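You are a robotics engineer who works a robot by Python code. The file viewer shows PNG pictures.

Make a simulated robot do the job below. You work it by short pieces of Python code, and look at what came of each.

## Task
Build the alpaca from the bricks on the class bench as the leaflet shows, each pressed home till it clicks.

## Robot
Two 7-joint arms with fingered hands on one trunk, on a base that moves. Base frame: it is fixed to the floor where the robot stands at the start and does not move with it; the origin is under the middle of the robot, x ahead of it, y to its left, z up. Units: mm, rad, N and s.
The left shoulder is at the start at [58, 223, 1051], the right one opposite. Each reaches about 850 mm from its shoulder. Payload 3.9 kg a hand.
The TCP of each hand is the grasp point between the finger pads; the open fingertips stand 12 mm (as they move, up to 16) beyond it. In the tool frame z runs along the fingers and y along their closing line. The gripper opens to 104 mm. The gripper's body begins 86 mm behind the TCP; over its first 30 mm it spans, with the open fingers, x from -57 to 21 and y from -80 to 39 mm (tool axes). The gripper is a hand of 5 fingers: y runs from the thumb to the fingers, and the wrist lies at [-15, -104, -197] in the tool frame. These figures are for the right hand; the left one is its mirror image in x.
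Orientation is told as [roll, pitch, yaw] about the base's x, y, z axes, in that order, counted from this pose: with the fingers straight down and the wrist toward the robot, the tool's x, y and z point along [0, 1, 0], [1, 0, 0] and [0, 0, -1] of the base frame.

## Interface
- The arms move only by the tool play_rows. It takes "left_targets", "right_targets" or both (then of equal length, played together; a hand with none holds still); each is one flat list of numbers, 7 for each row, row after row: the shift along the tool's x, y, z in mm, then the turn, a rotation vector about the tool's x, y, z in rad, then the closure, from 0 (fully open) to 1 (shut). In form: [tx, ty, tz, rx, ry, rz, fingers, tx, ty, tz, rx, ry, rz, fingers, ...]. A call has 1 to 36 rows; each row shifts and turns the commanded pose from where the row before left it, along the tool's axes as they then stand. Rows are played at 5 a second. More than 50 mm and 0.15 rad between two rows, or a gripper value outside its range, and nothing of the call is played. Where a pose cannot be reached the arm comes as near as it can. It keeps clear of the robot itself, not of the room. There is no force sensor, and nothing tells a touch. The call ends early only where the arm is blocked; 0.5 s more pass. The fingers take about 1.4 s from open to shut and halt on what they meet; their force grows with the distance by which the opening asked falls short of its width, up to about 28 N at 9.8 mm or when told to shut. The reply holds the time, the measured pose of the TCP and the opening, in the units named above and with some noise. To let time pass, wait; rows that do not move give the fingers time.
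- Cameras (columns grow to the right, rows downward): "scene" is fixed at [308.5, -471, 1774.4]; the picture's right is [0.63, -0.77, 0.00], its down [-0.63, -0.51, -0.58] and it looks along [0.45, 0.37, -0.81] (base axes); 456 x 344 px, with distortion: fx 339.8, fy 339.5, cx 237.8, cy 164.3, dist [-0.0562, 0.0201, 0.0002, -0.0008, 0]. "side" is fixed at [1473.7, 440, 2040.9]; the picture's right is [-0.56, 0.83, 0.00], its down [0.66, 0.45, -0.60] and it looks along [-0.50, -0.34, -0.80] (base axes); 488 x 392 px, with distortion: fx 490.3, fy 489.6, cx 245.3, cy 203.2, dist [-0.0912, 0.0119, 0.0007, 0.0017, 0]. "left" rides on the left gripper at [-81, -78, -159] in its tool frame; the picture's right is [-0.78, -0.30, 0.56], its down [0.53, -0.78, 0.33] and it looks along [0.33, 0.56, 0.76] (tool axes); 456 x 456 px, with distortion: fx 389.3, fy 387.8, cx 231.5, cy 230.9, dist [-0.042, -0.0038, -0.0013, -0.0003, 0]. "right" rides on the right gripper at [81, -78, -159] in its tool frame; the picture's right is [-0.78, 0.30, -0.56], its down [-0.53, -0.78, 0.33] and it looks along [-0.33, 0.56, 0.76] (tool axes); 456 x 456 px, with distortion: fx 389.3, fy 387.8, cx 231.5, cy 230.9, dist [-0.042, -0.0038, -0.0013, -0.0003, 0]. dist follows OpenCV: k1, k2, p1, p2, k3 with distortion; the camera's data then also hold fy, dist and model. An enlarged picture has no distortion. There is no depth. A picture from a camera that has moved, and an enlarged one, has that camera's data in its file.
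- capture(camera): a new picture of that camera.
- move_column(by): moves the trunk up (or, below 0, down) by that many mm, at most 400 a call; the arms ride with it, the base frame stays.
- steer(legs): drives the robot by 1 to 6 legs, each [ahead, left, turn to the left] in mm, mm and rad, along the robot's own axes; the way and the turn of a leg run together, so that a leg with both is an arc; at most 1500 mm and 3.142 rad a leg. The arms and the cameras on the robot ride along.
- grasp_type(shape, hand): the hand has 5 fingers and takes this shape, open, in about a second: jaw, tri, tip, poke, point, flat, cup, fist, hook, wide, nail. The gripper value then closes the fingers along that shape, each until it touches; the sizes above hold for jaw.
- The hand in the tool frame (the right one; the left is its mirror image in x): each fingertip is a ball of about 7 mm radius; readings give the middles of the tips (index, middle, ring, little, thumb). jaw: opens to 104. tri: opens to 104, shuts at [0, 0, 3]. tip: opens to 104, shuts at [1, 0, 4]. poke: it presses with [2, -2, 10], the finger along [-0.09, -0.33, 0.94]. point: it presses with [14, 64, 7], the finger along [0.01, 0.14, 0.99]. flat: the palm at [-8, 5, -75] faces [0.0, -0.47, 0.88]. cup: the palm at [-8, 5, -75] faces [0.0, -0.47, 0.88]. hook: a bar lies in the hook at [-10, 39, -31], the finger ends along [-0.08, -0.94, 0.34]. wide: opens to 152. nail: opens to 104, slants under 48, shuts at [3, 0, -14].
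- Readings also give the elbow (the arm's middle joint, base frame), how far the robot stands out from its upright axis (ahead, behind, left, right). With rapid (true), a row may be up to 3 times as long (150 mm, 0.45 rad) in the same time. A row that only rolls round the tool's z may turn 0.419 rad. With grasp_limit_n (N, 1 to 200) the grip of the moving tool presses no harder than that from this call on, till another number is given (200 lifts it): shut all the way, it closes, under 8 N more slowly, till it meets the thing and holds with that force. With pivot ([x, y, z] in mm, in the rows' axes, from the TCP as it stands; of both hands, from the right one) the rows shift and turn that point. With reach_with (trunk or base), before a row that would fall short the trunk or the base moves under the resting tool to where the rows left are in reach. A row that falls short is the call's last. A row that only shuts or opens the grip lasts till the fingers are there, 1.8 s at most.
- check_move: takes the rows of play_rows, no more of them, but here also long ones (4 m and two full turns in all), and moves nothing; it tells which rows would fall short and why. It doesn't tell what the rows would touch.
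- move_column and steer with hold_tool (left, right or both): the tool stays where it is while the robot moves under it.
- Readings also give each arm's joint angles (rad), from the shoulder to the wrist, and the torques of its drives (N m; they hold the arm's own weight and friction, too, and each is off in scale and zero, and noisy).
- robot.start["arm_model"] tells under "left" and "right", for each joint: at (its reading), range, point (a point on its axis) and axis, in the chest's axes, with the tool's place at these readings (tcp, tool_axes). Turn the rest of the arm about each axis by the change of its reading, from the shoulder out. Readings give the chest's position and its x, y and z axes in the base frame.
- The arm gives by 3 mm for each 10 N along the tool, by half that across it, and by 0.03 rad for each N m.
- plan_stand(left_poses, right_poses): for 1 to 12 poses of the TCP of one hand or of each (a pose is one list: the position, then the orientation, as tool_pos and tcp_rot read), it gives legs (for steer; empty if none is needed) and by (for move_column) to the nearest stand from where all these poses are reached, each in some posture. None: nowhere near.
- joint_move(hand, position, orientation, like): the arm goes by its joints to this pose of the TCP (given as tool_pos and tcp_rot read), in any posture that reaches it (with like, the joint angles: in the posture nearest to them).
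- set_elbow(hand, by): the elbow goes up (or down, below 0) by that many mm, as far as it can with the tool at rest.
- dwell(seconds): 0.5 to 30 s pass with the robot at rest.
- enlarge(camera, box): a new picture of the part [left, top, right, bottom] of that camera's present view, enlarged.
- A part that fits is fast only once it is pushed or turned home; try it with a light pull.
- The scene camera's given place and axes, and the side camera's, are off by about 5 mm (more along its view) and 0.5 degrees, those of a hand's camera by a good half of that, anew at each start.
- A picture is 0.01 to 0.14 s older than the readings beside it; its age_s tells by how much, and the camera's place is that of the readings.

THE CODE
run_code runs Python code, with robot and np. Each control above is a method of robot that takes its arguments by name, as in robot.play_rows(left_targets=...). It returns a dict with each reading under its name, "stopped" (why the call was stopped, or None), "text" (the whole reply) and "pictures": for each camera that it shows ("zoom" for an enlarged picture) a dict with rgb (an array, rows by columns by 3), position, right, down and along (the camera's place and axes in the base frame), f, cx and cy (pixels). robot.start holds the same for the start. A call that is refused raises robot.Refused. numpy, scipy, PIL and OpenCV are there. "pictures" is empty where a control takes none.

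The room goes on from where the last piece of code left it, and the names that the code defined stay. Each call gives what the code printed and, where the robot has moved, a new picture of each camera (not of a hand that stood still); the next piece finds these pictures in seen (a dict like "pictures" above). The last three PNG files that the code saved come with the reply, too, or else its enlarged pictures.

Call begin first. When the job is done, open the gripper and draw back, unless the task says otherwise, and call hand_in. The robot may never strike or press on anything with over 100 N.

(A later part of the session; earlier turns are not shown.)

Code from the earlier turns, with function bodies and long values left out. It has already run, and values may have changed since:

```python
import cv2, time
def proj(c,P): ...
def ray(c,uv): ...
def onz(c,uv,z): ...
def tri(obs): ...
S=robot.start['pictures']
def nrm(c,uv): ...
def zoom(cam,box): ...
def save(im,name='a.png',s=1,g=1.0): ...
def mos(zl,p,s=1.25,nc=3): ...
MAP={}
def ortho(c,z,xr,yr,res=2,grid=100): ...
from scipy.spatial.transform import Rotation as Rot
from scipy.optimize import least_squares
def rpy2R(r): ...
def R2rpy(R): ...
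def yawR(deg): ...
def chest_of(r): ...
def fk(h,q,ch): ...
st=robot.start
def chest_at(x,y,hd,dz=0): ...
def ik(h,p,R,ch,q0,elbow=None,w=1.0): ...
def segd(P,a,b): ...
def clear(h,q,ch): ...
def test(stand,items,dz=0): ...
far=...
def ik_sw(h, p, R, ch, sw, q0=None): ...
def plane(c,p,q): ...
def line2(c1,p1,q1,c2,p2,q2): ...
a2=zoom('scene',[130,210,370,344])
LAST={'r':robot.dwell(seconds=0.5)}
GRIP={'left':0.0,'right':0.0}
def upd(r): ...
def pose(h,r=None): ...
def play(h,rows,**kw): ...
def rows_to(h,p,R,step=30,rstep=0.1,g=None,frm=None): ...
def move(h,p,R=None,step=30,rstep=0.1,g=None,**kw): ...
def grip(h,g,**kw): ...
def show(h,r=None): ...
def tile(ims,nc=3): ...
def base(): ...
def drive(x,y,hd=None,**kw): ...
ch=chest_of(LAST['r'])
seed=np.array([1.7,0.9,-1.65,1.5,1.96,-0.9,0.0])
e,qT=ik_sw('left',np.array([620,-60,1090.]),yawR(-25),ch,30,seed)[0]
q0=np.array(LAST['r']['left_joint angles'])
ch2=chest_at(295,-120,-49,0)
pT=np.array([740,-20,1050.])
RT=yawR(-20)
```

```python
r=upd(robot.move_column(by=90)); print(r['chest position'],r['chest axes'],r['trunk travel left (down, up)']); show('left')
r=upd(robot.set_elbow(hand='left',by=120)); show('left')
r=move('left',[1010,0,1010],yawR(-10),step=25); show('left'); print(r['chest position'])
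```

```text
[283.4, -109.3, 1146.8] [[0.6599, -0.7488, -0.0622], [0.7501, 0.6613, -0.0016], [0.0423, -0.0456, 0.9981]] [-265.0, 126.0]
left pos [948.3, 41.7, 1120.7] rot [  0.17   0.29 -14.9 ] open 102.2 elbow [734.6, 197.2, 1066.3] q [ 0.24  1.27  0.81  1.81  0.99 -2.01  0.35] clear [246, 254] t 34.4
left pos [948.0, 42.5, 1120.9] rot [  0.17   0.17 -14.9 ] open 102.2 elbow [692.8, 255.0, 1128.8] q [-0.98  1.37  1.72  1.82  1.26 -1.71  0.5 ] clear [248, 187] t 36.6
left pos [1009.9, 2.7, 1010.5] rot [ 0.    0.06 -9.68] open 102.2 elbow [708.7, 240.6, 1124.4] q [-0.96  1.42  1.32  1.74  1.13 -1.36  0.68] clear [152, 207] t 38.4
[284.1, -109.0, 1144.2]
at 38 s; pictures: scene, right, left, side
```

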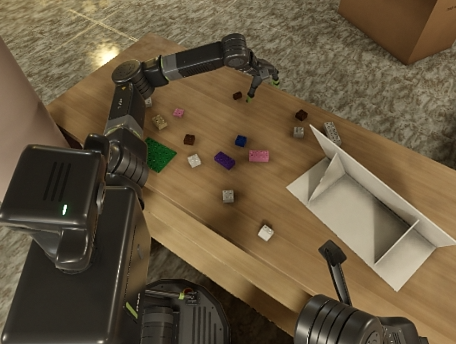

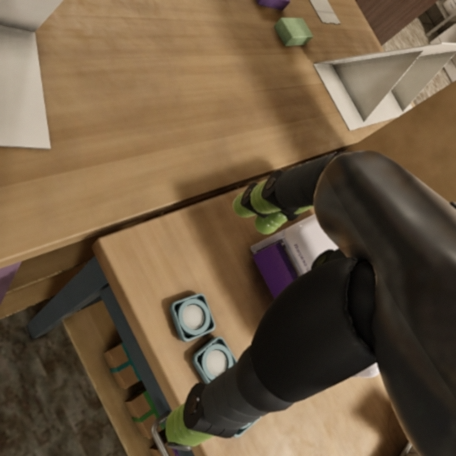

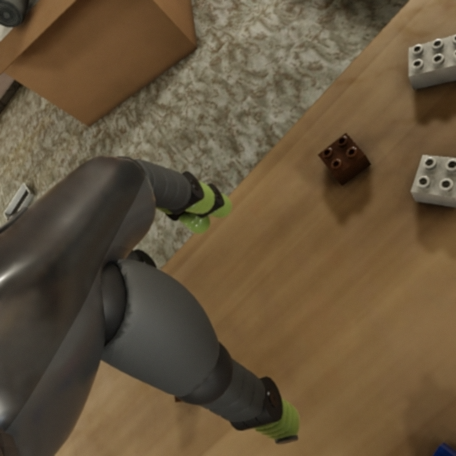

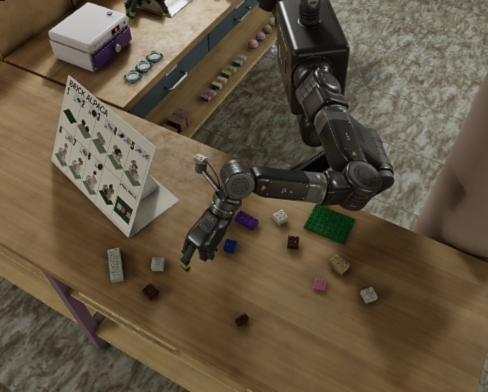

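```python
from scipy.spatial.transform import Slerp
def smove(h,p,R=None,seg=80,rseg=0.5,step=25,rstep=0.1,g=None,minelb=1010,minclear=15,**kw):
    p0,Ra=pose(h); p=np.asarray(p,float); R=Ra if R is None else R
    ang=Rot.from_matrix(Ra.T@R).magnitude()
    n=int(max(1,np.ceil(np.linalg.norm(p-p0)/seg),np.ceil(ang/rseg)))
    sl=Slerp([0,1],Rot.from_matrix([Ra,R]))
    for i in range(1,n+1):
        r=move(h,p0+(p-p0)*i/n,sl(i/n).as_matrix(),step,rstep,g,**kw)
        cl=clear(h,r[h+'_joint angles'],chest_of(r)); el=r[h+'_elbow']
        if r.get('stopped') or (el[2]<minelb and el[0]>480) or min(cl)<minclear or np.linalg.norm(pose(h)[0]-(p0+(p-p0)*i/n))>10:
            show(h); print(r['text'][:400]); raise RuntimeError('halt at %d/%d'%(i,n))
    return r
def zoomat(cam,P,half_mm=35,c=None):
    c=c or camnow(cam)
    uv=proj(c,P); d=(np.asarray(P)-c['position'])@c['along']; hp=max(half_mm*c['f']/d,38)
    Hh,Ww=S[cam]['rgb'].shape[:2]; hy=hp*Hh/Ww
    x0=np.clip(uv[0]-hp,0,Ww-2*hp); y0=np.clip(uv[1]-hy,0,Hh-2*hy)
    z=zoom(cam,[x0,y0,x0+2*hp,y0+2*hy]); z['cam']=cam
    return z
def camT(h):
    c=S[h]; p,R=pose(h,st)
    return R.T@(c['position']-p),R.T@np.array([c['right'],c['down'],c['along']]).T
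CT={h:camT(h) for h in ('left','right')}
def camnow(cam):
    c=dict(S[cam])
    if cam in CT:
        p,R=pose(cam); t,Rc=CT[cam]; M=R@Rc
        c.update(position=p+R@t,right=M[:,0],down=M[:,1],along=M[:,2])
    return c
smove('left',[1115,-95,925],yawR(-5),g=0.35); show('left')
z1=zoomat('left',[1130,-100,872],32); z2=zoomat('left',[1054,-138,872],32)
print({k:v for k,v in z1.items() if k!='rgb'})
save(tile([z1['rgb'],z2['rgb']],2),'a.png',2,0.8)
```

```text
left pos [1111.6, -93.8, 921.4] rot [-0.11 -0.06 -4.93] open 67.4 elbow [781.9, 115.4, 1201.0] q [-1.1   1.94  0.81  1.21  1.31 -0.82  0.94] clear [100, 309] t 43.4
{'position': array([1028.1, -167.9, 1081.6]), 'right': array([-0.36, -0.75, -0.56]), 'down': array([-0.73,  0.6 , -0.34]), 'along': array([ 0.58,  0.28, -0.76]), 'f': 1687.4, 'cx': 20.4, 'cy': -18.1, 'age_s': 0.122, 'cam': 'left'}
at 43 s; pictures: scene, left, side, a.png
```

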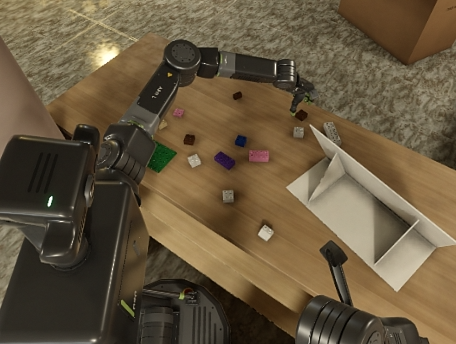

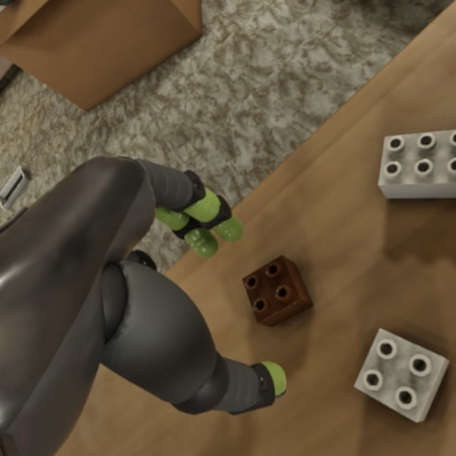

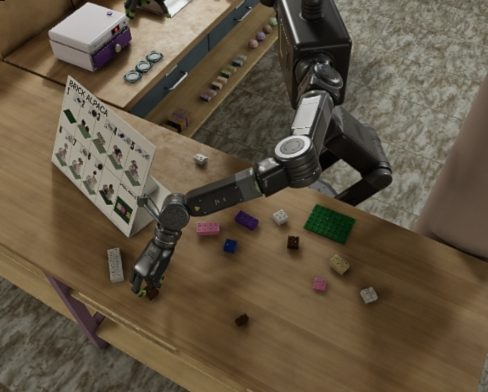

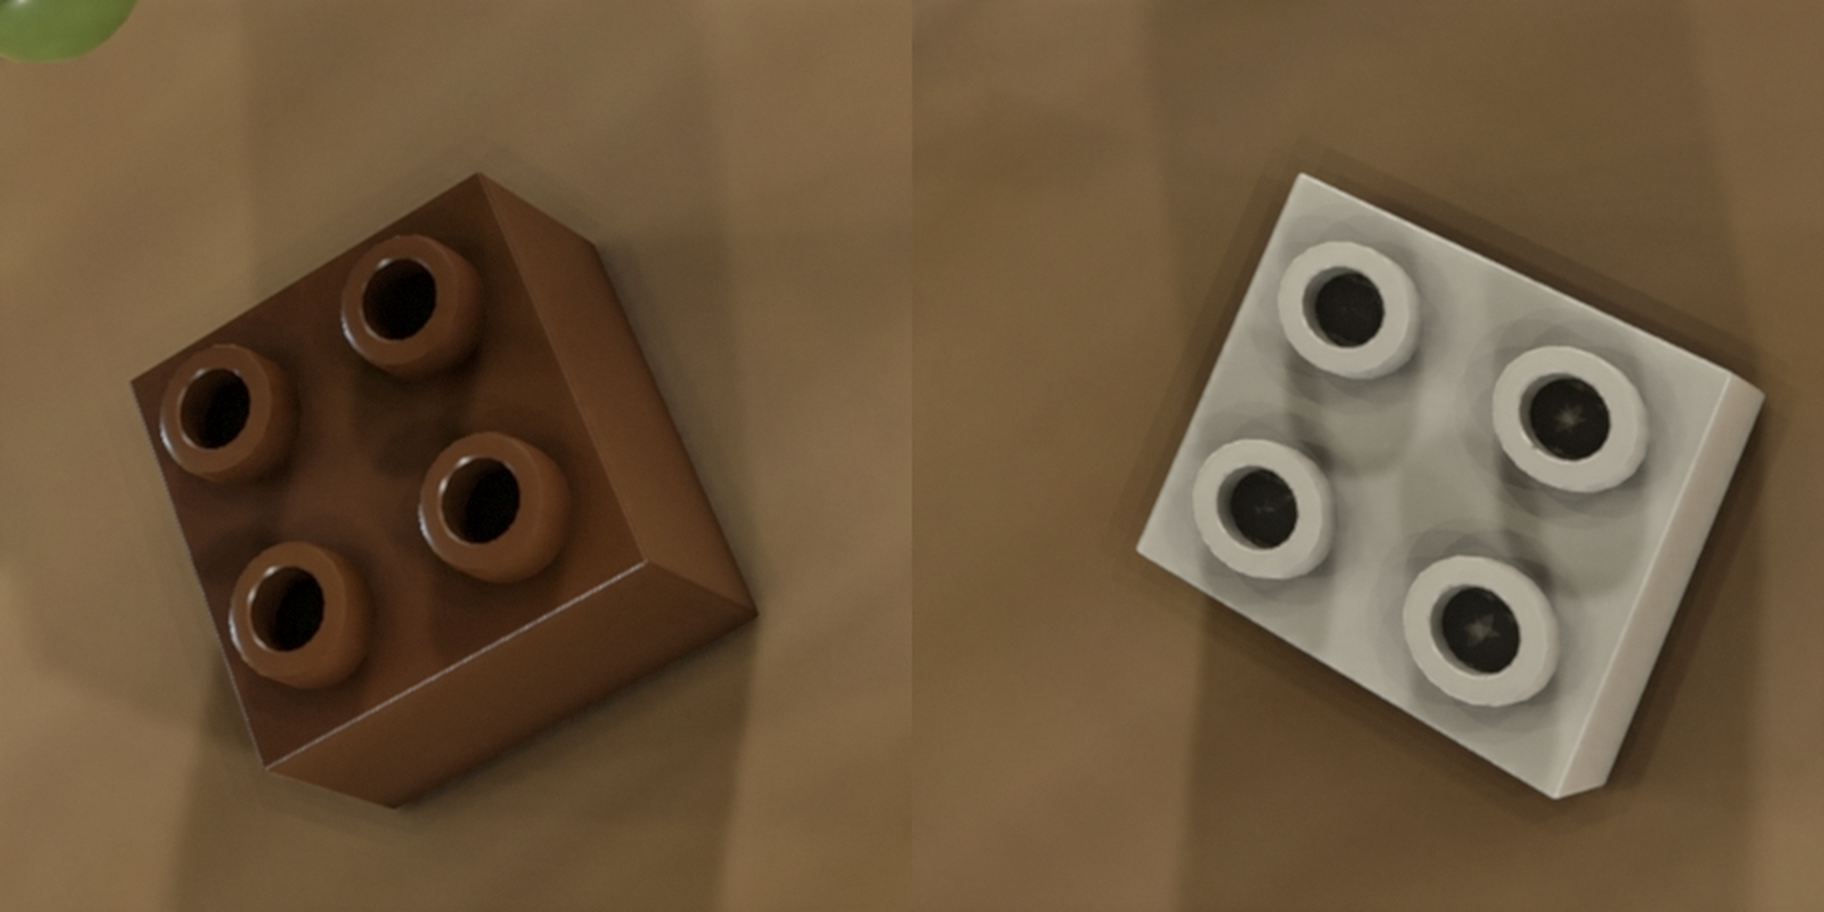

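```python
from scipy.ndimage import map_coordinates, gaussian_filter
DIM=dict(pitch=16.0,gap=0.2,H=19.2,Hp=6.4,hs=4.5,ro=4.7,ri=3.0)
KIND=dict(slope=(2,2,'S'),wA=(2,2,'B'),wB=(2,2,'B'),wC=(2,2,'B'),wD=(2,2,'B'),bA=(2,2,'B'),bB=(2,2,'B'),purple=(4,2,'B'),plate=(8,6,'P'),tan=(3,2,'B'),pink=(2,2,'P'),long=(6,2,'B'),ear=(1,2,'B'))
# brick frame: origin bottom centre, x along nx, z up. slope: studs on the +x column, falls to -x
def geom(k,D=None):
    D=D or DIM; nx,ny,t=KIND[k]; H=D['Hp'] if t=='P' else D['H']
    a=(nx*D['pitch']-D['gap'])/2; b_=(ny*D['pitch']-D['gap'])/2
    studs=[((i-(nx-1)/2)*D['pitch'],(j-(ny-1)/2)*D['pitch']) for i in range(nx) for j in range(ny)]
    if t=='S': studs=[s for s in studs if s[0]>0]
    return a,b_,H,np.array(studs),t
def model(k,D=None,nc=20):
    D=D or DIM; a,b_,H,studs,t=geom(k,D); nx,ny,_=KIND[k]
    P=[];T=[];L=[]
    def seg(p,q,n,l):
        p=np.array(p,float);q=np.array(q,float)
        for s in np.linspace(0.06,0.94,n): P.append(p+s*(q-p));T.append((q-p)/np.linalg.norm(q-p));L.append(l)
    Hl=D.get('Hs',4.0) if t=='S' else H; xs=0 if t=='S' else -a
    for s in (-1,1):
        seg((-a,s*b_,0),(a,s*b_,0),10*nx,1); seg((s*a,-b_,0),(s*a,b_,0),10*ny,1)
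        seg((xs,s*b_,H),(a,s*b_,H),10*nx if t!='S' else 10,0); seg((a,s*b_,0),(a,s*b_,H),12 if t!='P' else 4,2); seg((-a,s*b_,0),(-a,s*b_,Hl),12 if t=='B' else 4,2)
        if t=='S': seg((-a,s*b_,Hl),(0,s*b_,H),12,0)
    seg((a,-b_,H),(a,b_,H),10*ny,0); seg((xs,-b_,H),(xs,b_,H),10*ny,0)
    if t=='S': seg((-a,-b_,Hl),(-a,b_,Hl),20,0)
    for sx,sy in studs:
        for th in np.arange(nc)*2*np.pi/nc:
            c,s=np.cos(th),np.sin(th)
            for r_,z_,l in ((D['ri'],H+D['hs'],3),(D['ro'],H+D['hs'],4),(D['ro'],H,5)):
                P.append((sx+r_*c,sy+r_*s,z_));T.append((-s,c,0));L.append(l)
    return np.array(P),np.array(T),np.array(L)
def occl(k,Pb,ob,D=None,eps=0.25):
    # points Pb, eye ob in the frame of brick k
    D=D or DIM; a,b_,H,studs,t=geom(k,D); d=ob-Pb; d/=np.linalg.norm(d,axis=1)[:,None]
    pl=[((1,0,0),a),((-1,0,0),a),((0,1,0),b_),((0,-1,0),b_),((0,0,1),H),((0,0,-1),0)]
    if t=='S':
        n=np.array([-(H-D.get('Hs',4.0)),0,a]);n/=np.linalg.norm(n);pl.append((n,n[2]*H))
    t0=np.zeros(len(Pb));t1=np.full(len(Pb),1e9)
    for n,o in pl:
        n=np.array(n,float);den=d@n;den=np.where(abs(den)<1e-9,1e-9,den);tt=(o-eps*0.2-Pb@n)/den
        t1=np.where(den>0,np.minimum(t1,tt),t1);t0=np.where(den<0,np.maximum(t0,tt),t0)
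    oc=t1>t0
    for sx,sy in studs:
        e=Pb[:,:2]-[sx,sy];A=(d[:,:2]**2).sum(1)+1e-12;B_=(e*d[:,:2]).sum(1);C=(e**2).sum(1)-(D['ro']-0.03)**2
        ds=B_*B_-A*C;ok=ds>0;sq=np.sqrt(np.maximum(ds,0));ta=(-B_-sq)/A;tb=(-B_+sq)/A
        za=(H-Pb[:,2])/d[:,2];zb_=(H+D['hs']-0.05-Pb[:,2])/d[:,2]
        oc|=ok&(np.minimum(tb,np.maximum(za,zb_))>np.maximum(np.maximum(ta,np.minimum(za,zb_)),0))
    return oc
def prep(c):
    if '_g' not in c:
        im=np.sqrt(c['rgb'].astype(np.float32)/255+0.004)
        c['_g']=[(gaussian_filter(im[...,i],1.1,order=(0,1)),gaussian_filter(im[...,i],1.1,order=(1,0))) for i in range(3)]
    return c['_g']
def gmag(c,U,N):
    g=prep(c);s=0
    for gx,gy in g:
        co=[U[...,1],U[...,0]]
        s=s+(map_coordinates(gx,co,order=1)*N[...,0]+map_coordinates(gy,co,order=1)*N[...,1])**2
    return np.sqrt(s)
def visible(k,p,R,c,others=(),M=None,D=None):
    P,T,L=M or model(k,D); ob=R.T@(c['position']-p)
    v=~occl(k,P,ob,D); W=P@R.T+p
    # outer top circle only where it is a silhouette
    rad=np.stack([T[:,1],-T[:,0],0*T[:,0]],1); fac=((ob-P)*rad).sum(1)/np.linalg.norm(ob-P,axis=1)
    v&=~((L==4)&(fac>0.05))
    for k2,p2,R2 in others:
        v&=~occl(k2,(W-p2)@R2,R2.T@(c['position']-p2),D)
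    U=proj(c,W);h,w=c['rgb'].shape[:2]
    v&=(U[:,0]>3)&(U[:,0]<w-4)&(U[:,1]>3)&(U[:,1]<h-4)
    if c.get('mask') is not None:
        Ui=np.clip(U.round().astype(int),0,[w-1,h-1]); v&=~c['mask'][Ui[:,1],Ui[:,0]]
    N=proj(c,W+0.1*T@R.T)-U;N=np.stack([-N[:,1],N[:,0]],1);N/=np.linalg.norm(N,axis=1)[:,None]+1e-12
    return v,U,N
def coarse(k,p,R,c,rng_mm=7,others=(),fixz=False):
    v,U,N=visible(k,p,R,c,others);U=U[v];N=N[v]
    if len(U)>500: i=np.linspace(0,len(U)-1,500).astype(int);U=U[i];N=N[i]
    d=(p-c['position'])@c['along'];sc=c['f']/d;r_=rng_mm*sc
    g=np.arange(-r_,r_+1,max(1.0,r_/22));DX,DY=np.meshgrid(g,g);Dl=np.stack([DX.ravel(),DY.ravel()],1)
    m=np.minimum(gmag(c,U[None]+Dl[:,None],N[None]),0.03).mean(1).reshape(DX.shape)
    m=gaussian_filter(m,0.7);s=Dl[np.argmax(m)]
    ctr=p+R@[0,0,geom(k)[2]]; uv=proj(c,ctr)+s
    if fixz: return p+onz(c,uv,ctr[2])-ctr
    o,dd=ray(c,uv); return p+o+dd*np.linalg.norm(ctr-o)-ctr
def match(k,p,R,c,rng,others=(),M=None,D=None):
    v,U,N=visible(k,p,R,c,others,M,D);i=np.where(v)[0];U=U[i];N=N[i]
    s=np.arange(-rng,rng+.01,0.5);m=gmag(c,U[:,None]+s[None,:,None]*N[:,None],N[:,None])
    pk=np.zeros_like(m,bool);pk[:,1:-1]=(m[:,1:-1]>=m[:,:-2])&(m[:,1:-1]>m[:,2:])
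    sc=np.where(pk,np.minimum(m,0.06)*np.exp(-0.5*(s/(0.7*rng))**2),0);j=np.clip(sc.argmax(1),1,len(s)-2);ar=np.arange(len(j))
    y0,y1,y2=m[ar,j-1],m[ar,j],m[ar,j+1];off=s[j]+0.5*np.clip(0.5*(y0-y2)/np.minimum(y0-2*y1+y2,-1e-9),-1,1)
    ok=(sc.max(1)>0)&(y1>0.006)
    return i[ok],(U+off[:,None]*N)[ok],N[ok],np.minimum(y1[ok]/0.03,1),len(i)
LW=np.array([1,1,1,1,0.7,0.5])
def fit(k,p,R,cams,dof='6',others=(),rngs=(8,5,3,2.5,2),co=0,prior=None,verbose=False):
    if isinstance(cams,dict): cams=[cams]
    p=np.array(p,float);M=model(k)
    if co: p=coarse(k,p,R,cams[0],co,others,fixz=(dof=='3'))
    free={'6':[0,1,2,3,4,5],'4':[0,1,2,5],'3':[0,1,5],'t':[0,1,2]}[dof]; hc=np.array([0,0,geom(k)[2]*0.7])
    for rng in rngs:
        ms=[match(k,p,R,c,rng,others,M) for c in cams]
        def app(x):
            y=np.zeros(6);y[free]=x;R2=Rot.from_rotvec(y[3:]/30).as_matrix()@R
            return p+R@hc-R2@hc+y[:3],R2
        def f(x):
            p2,R2=app(x)
            return np.concatenate([((proj(c,M[0][i]@R2.T+p2)-Q)*N).sum(1)*np.sqrt(w*LW[M[2][i]]) for c,(i,Q,N,w,_) in zip(cams,ms)])
        s=least_squares(f,np.zeros(len(free)),loss='cauchy',f_scale=max(rng/5,0.4));p,R=app(s.x)
    res=s.fun;q=(round(float(np.median(abs(res))),2),int((abs(res)<1).sum()),sum(m[4] for m in ms))
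    return p,R,q
def Rz(d): return Rot.from_euler('z',np.radians(d)).as_matrix()
def ypr(R): return np.degrees(Rot.from_matrix(R).as_euler('ZYX'))
def overlay(c,items,others=(),s=2,g=0.8):
    im=(np.clip(c['rgb']/255.,0,1)**g*255).astype(np.uint8); im=cv2.resize(im,None,fx=s,fy=s,interpolation=cv2.INTER_CUBIC)
    for n,(k,p,R) in enumerate(items):
        v,U,N=visible(k,p,R,c,list(others)+[it for m,it in enumerate(items) if m!=n])
        for u_ in U[v]: cv2.circle(im,(int(round((u_[0]+.5)*s*8-4)),int(round((u_[1]+.5)*s*8-4))),9,[(0,255,255),(255,0,255),(255,255,0)][n%3],-1,cv2.LINE_AA,3)
    return im
ZT=858.0
BR={}
for k,Q in MAP.items():
    e=Q[1]-Q[0]; yw=np.degrees(np.arctan2(e[1],e[0])); c0=Q.mean(0)
    if k=='long': yw=48.3
    if k=='ear': yw=-19.2+90
    if k=='slope': yw=1.0; c0=c0-[8,0,0]
    BR[k]=(np.array([c0[0],c0[1],ZT]),Rz(yw))
out=[]
for k,c in (('bB',z1),('wD',z2)):
    p,R,q=fit(k,*BR[k],c,'4',co=8); print(k,p,ypr(R),q)
    p,R,q=fit(k,p,R,c,'6'); print(k,p,ypr(R),q); out.append((k,p,R))
save(tile([overlay(z1,out[:1]),overlay(z2,out[1:])],2),'a.png')
```

```text
bB [1133.58  -96.22  855.32] [84.27  0.    0.  ] (0.47, 222, 322)
bB [1133.79  -96.18  855.36] [84.12 -0.33 -0.68] (0.41, 241, 321)
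wD [1057.   -134.42  856.65] [123.05   0.     0.  ] (0.45, 249, 295)
wD [1057.11 -134.45  856.62] [123.03   0.25  -0.24] (0.37, 251, 295)
at 43 s; pictures: a.png
```

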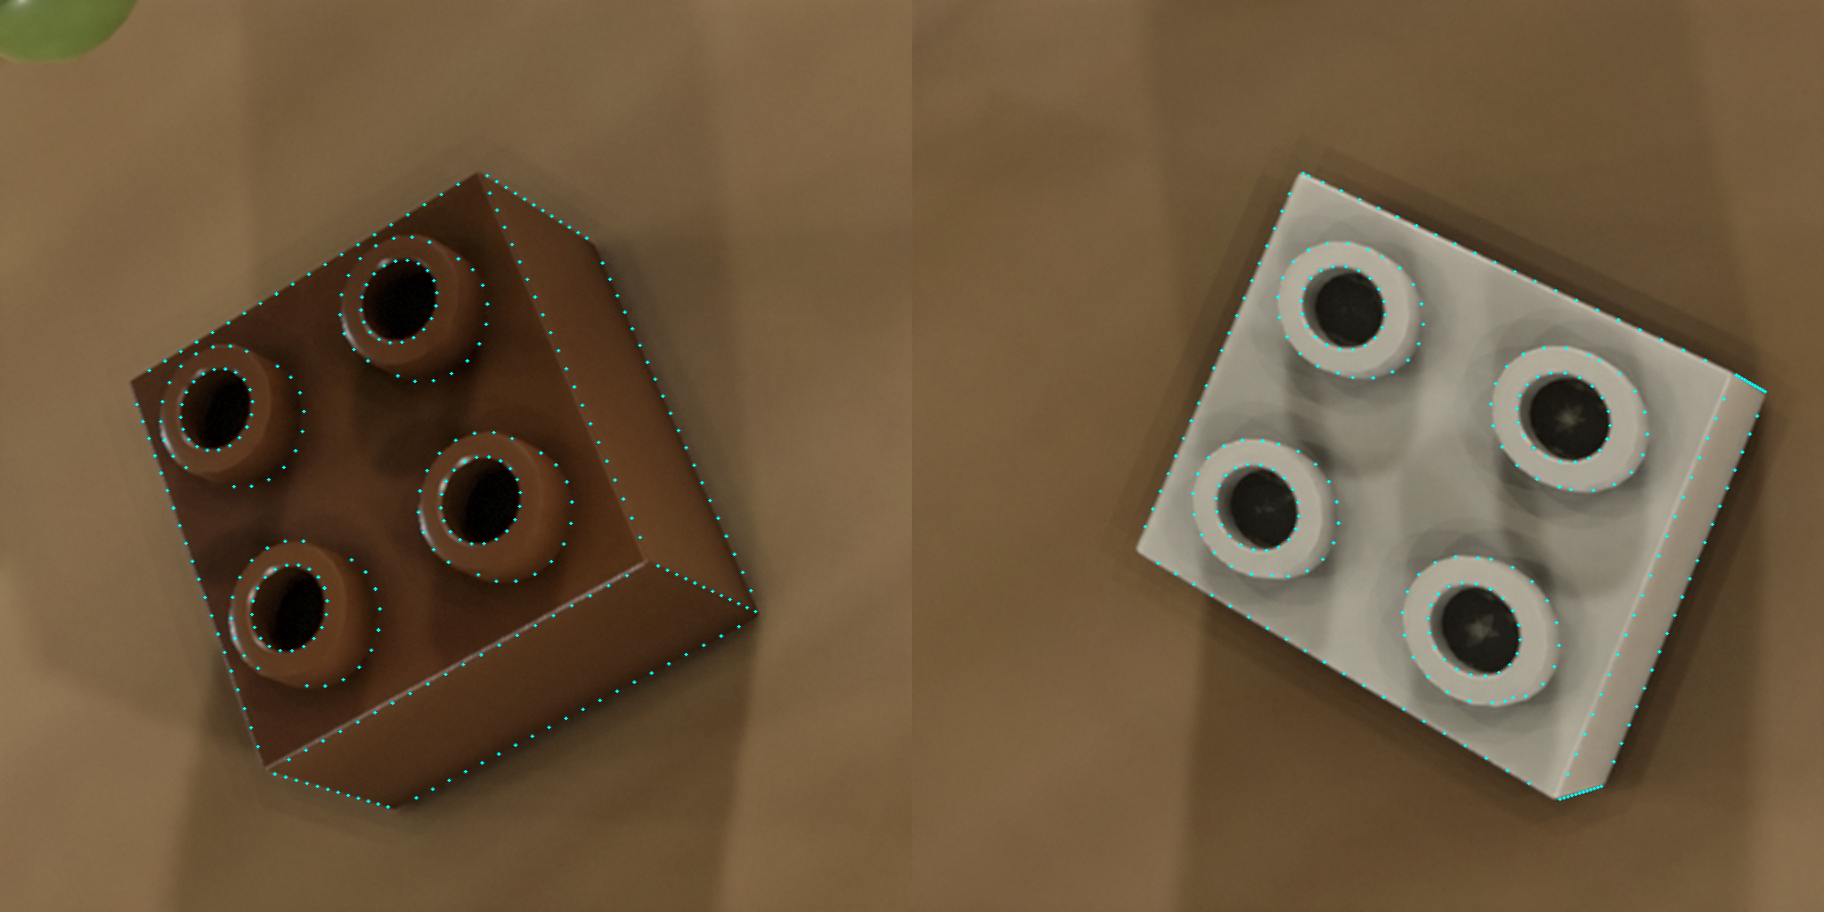

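```python
z3=zoomat('left',[1120,-215,872],45)
p,R,q=fit('long',*BR['long'],z3,'4',co=8); p,R,q=fit('long',p,R,z3); print(p,ypr(R),q)
data=[[*out[0],z1],[*out[1],z2],['long',p,R,z3]]
def fitdims(data,keys,its=(3,2.5,2,2)):
    for rng in its:
        ms=[match(k,p,R,c,rng) for k,p,R,c in data]
        def f(x):
            D=dict(DIM);D.update({kk:DIM[kk]+x[i] for i,kk in enumerate(keys)});o=[];Ms={}
            for n,((k,p,R,c),(i,Q,N,w,_)) in enumerate(zip(data,ms)):
                y=x[len(keys)+6*n:][:6]
                if KIND[k] not in Ms: Ms[KIND[k]]=model(k,D)
                M=Ms[KIND[k]]
                o.append(((proj(c,M[0][i]@(Rot.from_rotvec(y[3:]/30).as_matrix()@R).T+p+y[:3])-Q)*N).sum(1)*np.sqrt(w*LW[M[2][i]]))
            return np.concatenate(o)
        s=least_squares(f,np.zeros(len(keys)+6*len(data)),loss='cauchy',f_scale=0.5)
        for i,kk in enumerate(keys): DIM[kk]=float(DIM[kk]+s.x[i])
        for n,d in enumerate(data):
            y=s.x[len(keys)+6*n:][:6];d[1]=d[1]+y[:3];d[2]=Rot.from_rotvec(y[3:]/30).as_matrix()@d[2]
        print({k:round(v,3) for k,v in DIM.items()},np.median(abs(s.fun)))
fitdims(data,['gap','H','hs','ro','ri'])
for d in data: print(d[0],d[1],ypr(d[2]))
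save(tile([overlay(d[3],[d[:3]]) for d in data],3),'a.png',0.7)
```

```text
[1126.4  -229.94  856.45] [48.57 -0.56 -0.54] (0.33, 266, 301)
{'pitch': 16.0, 'gap': 0.44, 'H': 19.198, 'Hp': 6.4, 'hs': 4.406, 'ro': 4.696, 'ri': 2.867} 0.23902751143283246
{'pitch': 16.0, 'gap': 0.443, 'H': 19.22, 'Hp': 6.4, 'hs': 4.404, 'ro': 4.7, 'ri': 2.867} 0.24070928461218946
{'pitch': 16.0, 'gap': 0.434, 'H': 19.181, 'Hp': 6.4, 'hs': 4.425, 'ro': 4.697, 'ri': 2.867} 0.23189713610970505
{'pitch': 16.0, 'gap': 0.432, 'H': 19.193, 'Hp': 6.4, 'hs': 4.428, 'ro': 4.696, 'ri': 2.868} 0.24216522809452526
bB [1132.95  -96.71  857.  ] [84.07 -0.33 -0.58]
wD [1056.89 -134.63  858.04] [123.07   0.09  -0.3 ]
long [1125.72 -229.72  857.69] [48.44 -0.24 -0.46]
at 43 s; pictures: a.png
```

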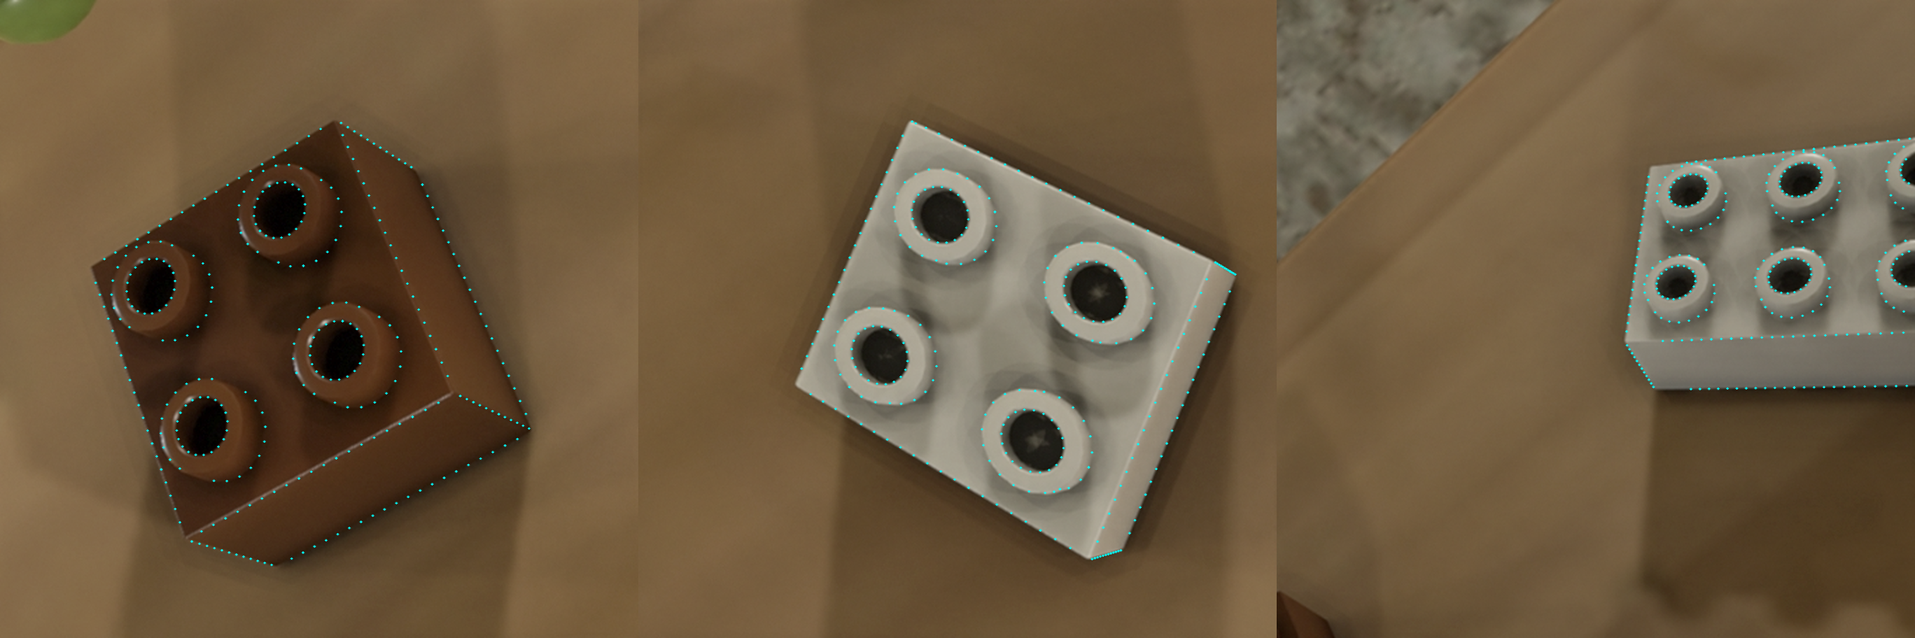

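```python
DIM.update(gap=0.42,H=19.2,hs=4.43,ro=4.7,ri=2.87)
for d in data: BR[d[0]]=(d[1].copy(),Rz(ypr(d[2])[0]))
def camM(c): return np.array([c['right'],c['down'],c['along']]).T
def orth(M):
    u,_,vt=np.linalg.svd(M);return u@vt
CORR={'left':np.zeros(6),'right':np.zeros(6)}
def corrected(c,x=None):
    x=CORR[c['cam']] if x is None else x
    if 'raw' not in c: c['raw']=(np.array(c['position'],float),orth(camM(c)))
    p,M=c['raw'];M2=M@Rot.from_rotvec(x[3:]/200).as_matrix()
    c.update(position=p+M@x[:3],right=M2[:,0],down=M2[:,1],along=M2[:,2]);return c
def toolof(c):
    p,M=c['raw'];t,Rc=CT[c['cam']];R=M@orth(Rc).T;return p-R@t,R
def look(h,P,half=32): return corrected(zoomat(h,P,half))
OBS={'left':[],'right':[]}
def observe(h,k,half=32,co=6,store=True,dof='6'):
    p,R=BR[k];c=look(h,p+[0,0,geom(k)[2]*0.7],half)
    p,R,q=fit(k,p,R,c,'4',co=co);p,R,q=fit(k,p,R,c,dof,rngs=(3,2,2))
    print(' ',k,p,ypr(R),q)
    if store and q[1]>0.6*q[2] and q[1]>120: OBS[h].append((k,c,camM(c).T@(p-c['position']),camM(c).T@R))
    return p,R,c
vs=[]
for P,yw in (([1115,-95,925],-5),([1100,-110,930],-35),([1070,-100,935],-65),([1090,-60,960],-40),([1120,-60,935],15)):
    smove('left',P,yawR(yw)); upd(robot.dwell(seconds=0.5)); show('left')
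    for k in ('bB','wD'):
        p,R,c=observe('left',k); vs.append(overlay(c,[(k,p,R)],s=1))
save(tile(vs,5),'a.png',0.8)
```

```text
left pos [1115.8, -96.3, 926.9] rot [-0.11 -0.17 -5.04] open 67.4 elbow [783.0, 115.8, 1196.6] q [-1.07  1.94  0.81  1.2   1.33 -0.84  0.92] clear [101, 309] t 44.6
  bB [1134.05  -97.01  856.31] [84.04 -0.31 -0.52] (0.28, 278, 321)
  wD [1058.11 -134.99  857.39] [123.01   0.44  -0.22] (0.18, 311, 326)
left pos [1101.3, -108.9, 927.3] rot [ -0.11   0.06 -34.95] open 67.4 elbow [776.7, 126.0, 1203.1] q [-0.96  1.92  0.66  1.16  1.86 -0.65  0.07] clear [105, 305] t 47.3
  bB [1133.06 -100.28  857.02] [83.96  0.04 -0.66] (0.22, 282, 323)
  wD [1056.77 -137.83  857.89] [123.07   0.04  -0.21] (0.22, 293, 322)
left pos [1070.5, -99.0, 936.1] rot [  0.     0.06 -64.74] open 67.4 elbow [772.9, 139.5, 1197.7] q [-0.99  1.87  0.72  1.07  2.33 -0.84 -0.8 ] clear [142, 299] t 50.0
  bB [1133.11 -100.7   856.23] [84.32 -0.24 -0.85] (0.27, 175, 314)
  wD [1056.61 -138.44  857.29] [123.21   0.64  -0.09] (0.16, 295, 322)
left pos [1089.3, -62.3, 958.9] rot [  0.17   0.11 -40.34] open 67.4 elbow [759.7, 167.9, 1203.5] q [-0.7   1.8   0.52  1.2   1.91 -0.77 -0.15] clear [153, 281] t 51.9
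  bB [1132.29  -99.23  858.7 ] [84.   -0.42  0.01] (0.34, 226, 288)
  wD [1057.48 -137.21  857.78] [123.18   0.44  -0.11] (0.17, 302, 322)
left pos [1120.5, -59.5, 936.3] rot [ 0.06  0.   15.18] open 67.4 elbow [778.1, 77.3, 1251.1] q [-0.81  2.13  0.26  1.19  1.51 -0.83  1.3 ] clear [137, 320] t 55.3
  bB [1132.82  -95.91  856.48] [83.88 -0.09 -0.8 ] (0.38, 266, 322)
  wD [1056.64 -133.41  858.19] [123.08  -0.66  -0.73] (0.19, 122, 127)
at 55 s; pictures: scene, left, side, a.png
```

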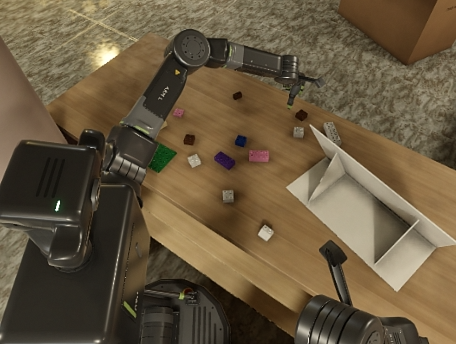

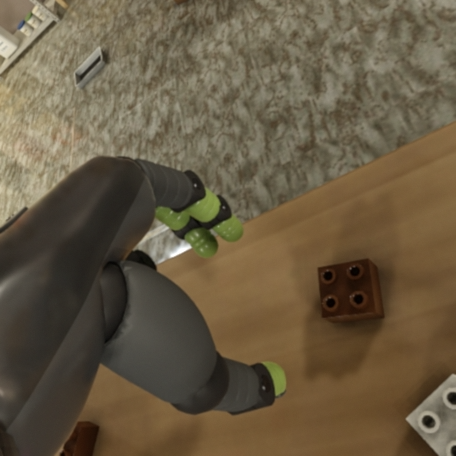

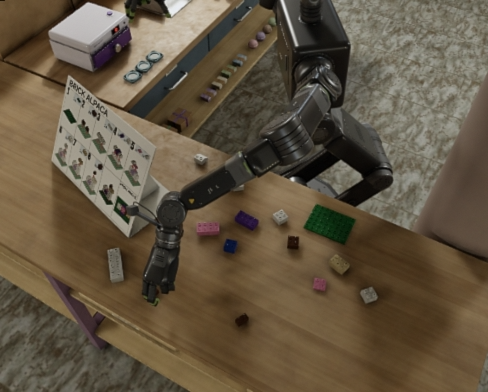

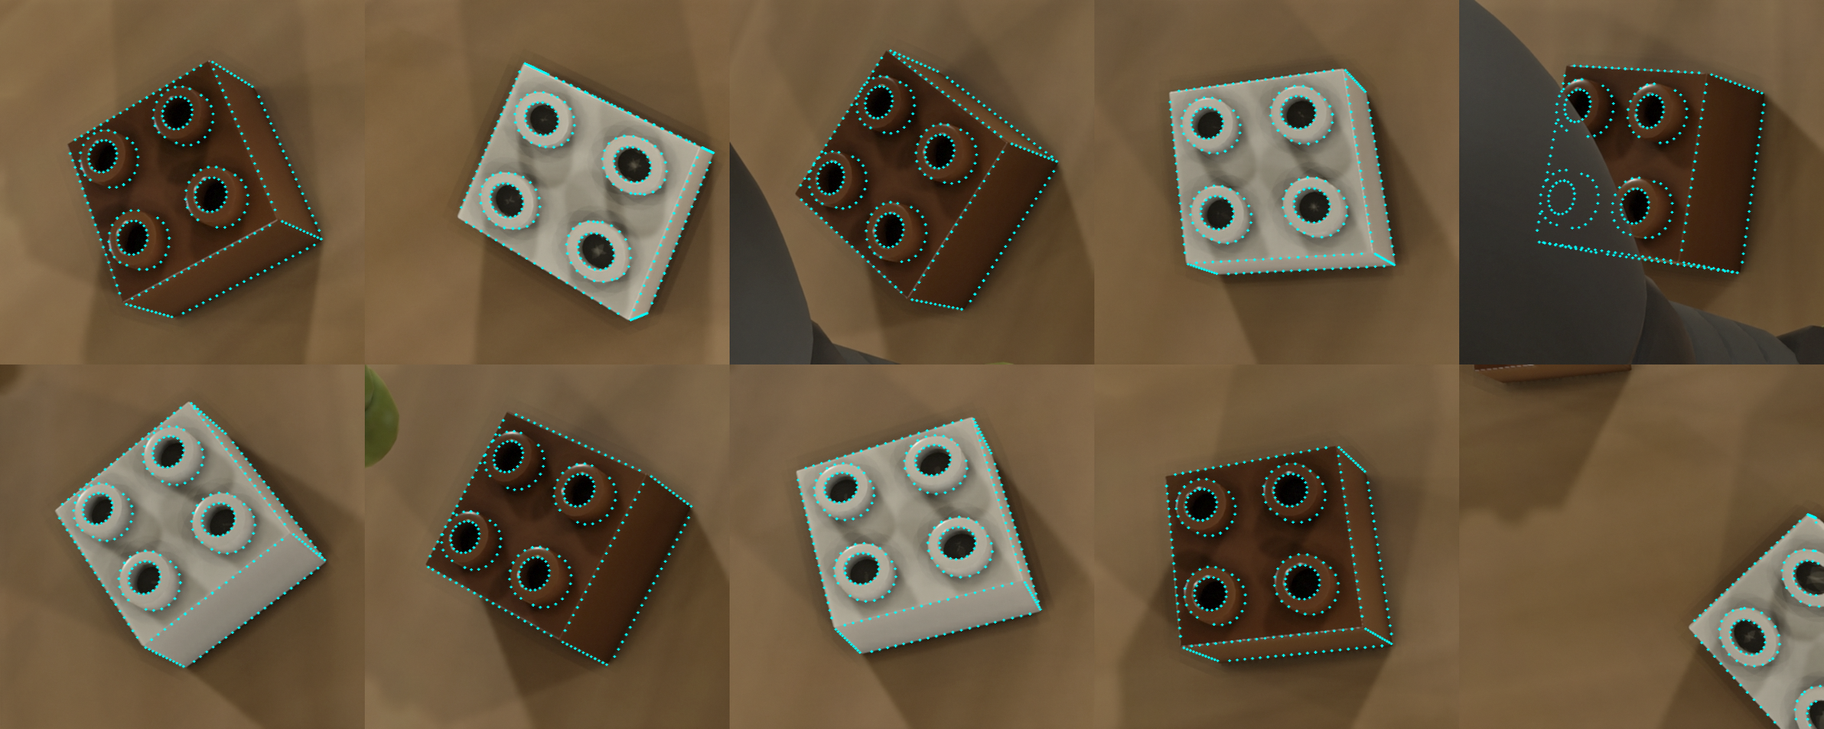

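```python
def calib(h,obs=None):
    obs=obs or OBS[h]; ks=sorted({o[0] for o in obs})
    def f(x,pr=False):
        o=[]
        for k,c,pc,Rc in obs:
            p,M=c['raw'];M2=M@Rot.from_rotvec(x[3:6]/200).as_matrix();y=x[6+4*ks.index(k):][:4]
            pw=p+M@x[:3]+M2@pc;Rw=M2@Rc
            e=pw-(BR[k][0]+y[:3]);d=M2@pc/np.linalg.norm(pc)
            er=Rot.from_matrix(Rw@(Rz(y[3])@BR[k][1]).T).as_rotvec(degrees=True)
            if pr: print('  ',k,e,er)
            o+=list((e-0.6*(e@d)*d)/0.4)+list(er/[0.4,0.4,0.15]*(3 if k=='plate' else 1))
        return np.concatenate([o,x[:3]/3,x[3:6]/1.2])
    s=least_squares(f,np.zeros(6+4*len(ks)),loss='soft_l1');f(s.x,True)
    CORR[h]=s.x[:6];print('corr',s.x[:6],'sd',np.sqrt(np.diag(np.linalg.inv(s.jac.T@s.jac)))[:6],'tool',CT[h][1]@s.x[:3])
    for i,k in enumerate(ks):
        y=s.x[6+4*i:][:4];BR[k]=(BR[k][0]+y[:3],Rz(y[3])@BR[k][1]);print(k,BR[k][0],ypr(BR[k][1]))
calib('left')
```

```text
bB [ 0.73  0.29 -0.6 ] [ 0.13 -0.2   0.07]
   wD [ 0.6  -0.13 -0.07] [-0.38 -0.07 -0.1 ]
   bB [-0.11 -0.96  0.02] [-0.04 -0.29 -0.01]
   wD [-0.58 -0.95  0.24] [ 0.14  0.16 -0.03]
   wD [ 0.38  0.12 -0.7 ] [-0.25 -0.14  0.1 ]
   bB [-0.86  0.47  1.57] [0.51 0.32 0.03]
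   wD [ 0.14  0.06 -0.03] [-0.21  0.02  0.07]
   bB [-0.05  0.07 -0.23] [-0.24 -0.53 -0.09]
   wD [-0.42  0.14  0.93] [ 0.71  0.03 -0.03]
corr [ 0.77  1.4  -1.79 -0.88  0.97 -0.1 ] sd [2.03 1.5  2.75 0.78 0.61 0.89] tool [-0.45 -2.3  -0.47]
bB [1129.52  -97.93  856.6 ] [84.04  0.    0.  ]
wD [1053.75 -135.59  857.69] [123.18   0.     0.  ]
at 55 s; pictures: none, as the robot has not moved
```

```python
ZT=857.5
def g_for(w): return float(np.clip(np.interp(w,[0,29.1,46.4,62.7,102.3],[1,0.7,0.55,0.4,0]),0,1))
def settle(h,p,R,tol=0.6,n=3):
    for i in range(n):
        p0,Ra=pose(h)
        if np.linalg.norm(p0-p)<tol and Rot.from_matrix(Ra.T@R).magnitude()<0.004: break
        move(h,p,R,step=8)
    return pose(h)[0]-p
def hover(h,k,yw,open_w=56,dz=32,off=(0,0),gz=14.5):
    p=BR[k][0].copy();p[2]=ZT+gz+dz;p[:2]+=off
    smove(h,p,yawR(yw),g=g_for(open_w)); upd(robot.dwell(seconds=0.5))
    pb,Rb,c=observe(h,k,half=max(32,geom(k)[0]+14),store=False,dof='4')
    BR[k]=(pb,Rb); y=ypr(Rb)[0]; yw2=y+90*round((yw-y)/90)
    save(overlay(c,[(k,pb,Rb)],s=1),'a.png'); return yw2
def descend(h,k,yw,off=(0,0),gz=14.5):
    p=BR[k][0].copy();p[2]=ZT+gz;p[:2]+=off;R=yawR(yw)
    move(h,p+[0,0,26],R,step=12);settle(h,p+[0,0,26],R,1.0,2)
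    move(h,p+[0,0,3],R,step=8);print('err',settle(h,p,R));show(h)
yw=hover('left','bB',-6); print(yw)
descend('left','bB',yw)
c=look('left',BR['bB'][0]+[0,0,12],45); save(c['rgb'],'b.png',1.5,0.8)
```

```text
bB [1128.69  -98.59  855.72] [84.18  0.    0.  ] (0.33, 271, 320)
-5.82230970383236
err [ 0.21 -0.81  0.9 ]
left pos [1128.9, -99.4, 872.9] rot [ 0.06  0.06 -5.9 ] open 56.0 elbow [795.7, 63.4, 1208.7] q [-1.08  2.12  0.42  1.07  1.64 -0.54  0.91] clear [93, 322] t 61.4
at 61 s; pictures: scene, left, side, a.png, b.png
```

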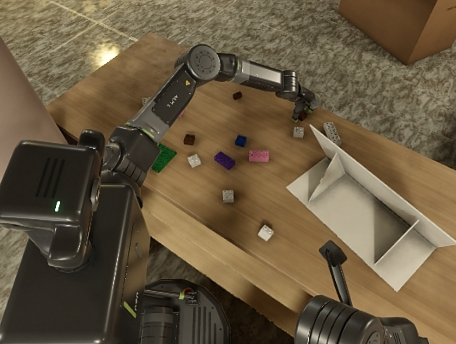

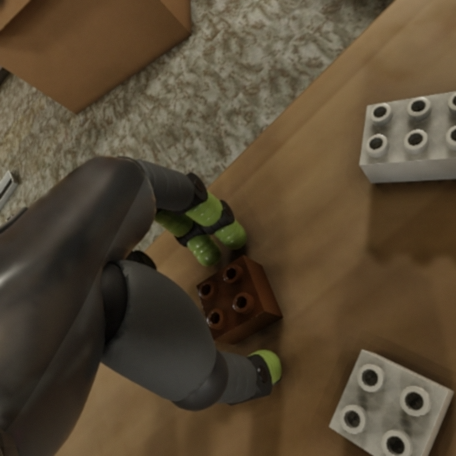

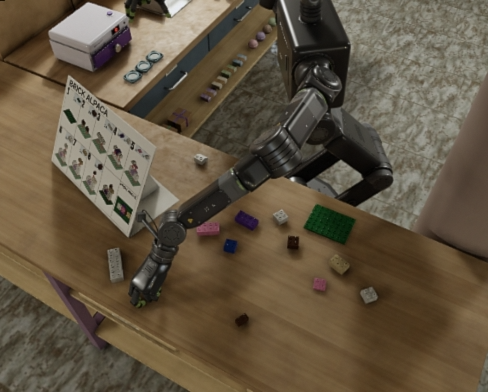

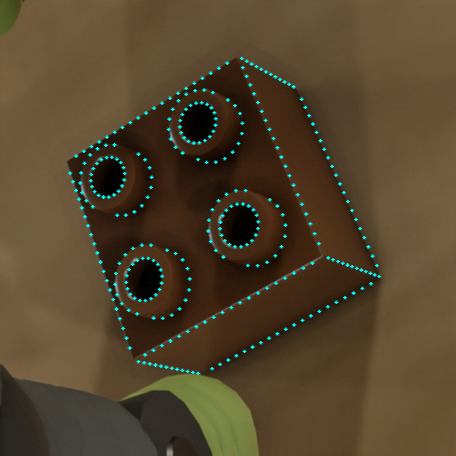

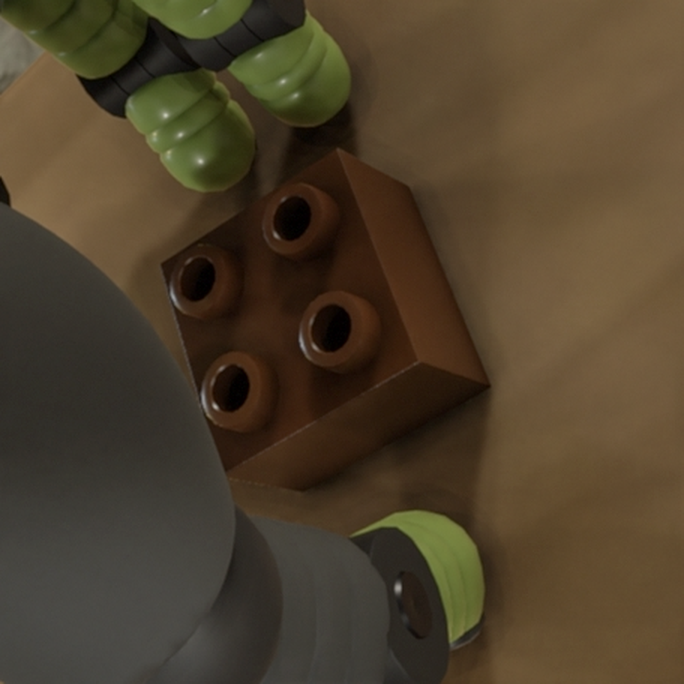

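```python
def inhand(h,k,guess=None,co=3,half=None,nm='a.png',others=()):
    pt,Rt=pose(h)
    if guess is None: p,R=HELD[h][1:]; p,R=pt+Rt@p,Rt@R
    else: p,R=guess
    c=look(h,p+[0,0,geom(k)[2]*0.7],half or max(32,geom(k)[0]+14))
    p,R,q=fit(k,p,R,c,'6',co=co,others=others)
    pt,Rt=toolof(c); HELD[h]=(k,Rt.T@(p-pt),Rt.T@R)
    print(' held',k,'tool',HELD[h][1],'world',p,ypr(R),q)
    if nm: save(overlay(c,[(k,p,R)],s=2),nm)
    return p,R,c
HELD={}
def up(h,d,step=8,g=None):
    p,R=pose(h); n=int(np.ceil(abs(d)/step)); v=R.T@[0,0,d/n]
    return play(h,[[*v,0,0,0,GRIP[h] if g is None else g]]*n)
grip('left',g_for(40)); r=grip('left',1.0,grasp_limit_n=14); print(r['left_opening'],r['left_fingertips']); show('left')
inhand('left','bB',BR['bB'])
r=up('left',24); print(r['left_opening'],r['left_fingertips'])
_=inhand('left','bB',nm='b.png')
```

```text
25.1 [[-8.9, 19.8, 4.0], [8.4, 19.8, 3.4], [24.8, -7.1, -56.0], [36.3, -8.8, -62.7], [0.0, -23.4, 3.4]]
left pos [1129.0, -99.5, 873.4] rot [ 0.06  0.06 -5.9 ] open 25.1 elbow [795.7, 63.4, 1208.7] q [-1.07  2.12  0.42  1.07  1.64 -0.55  0.91] clear [93, 322] t 63.5
 held bB tool [ 1.95 -1.32 15.84] world [1128.44  -98.05  856.33] [85.07 -0.34 -0.02] (0.31, 248, 320)
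26.1 [[-8.9, 19.8, 4.0], [8.4, 19.8, 3.4], [24.9, -6.9, -63.7], [37.1, -7.2, -70.3], [-0.6, -21.5, 2.8]]
 held bB tool [ 2.11 -0.23 14.79] world [1128.04  -99.1   879.15] [84.77 -0.11 -0.06] (0.33, 238, 320)
at 65 s; pictures: scene, left, side, a.png, b.png
```

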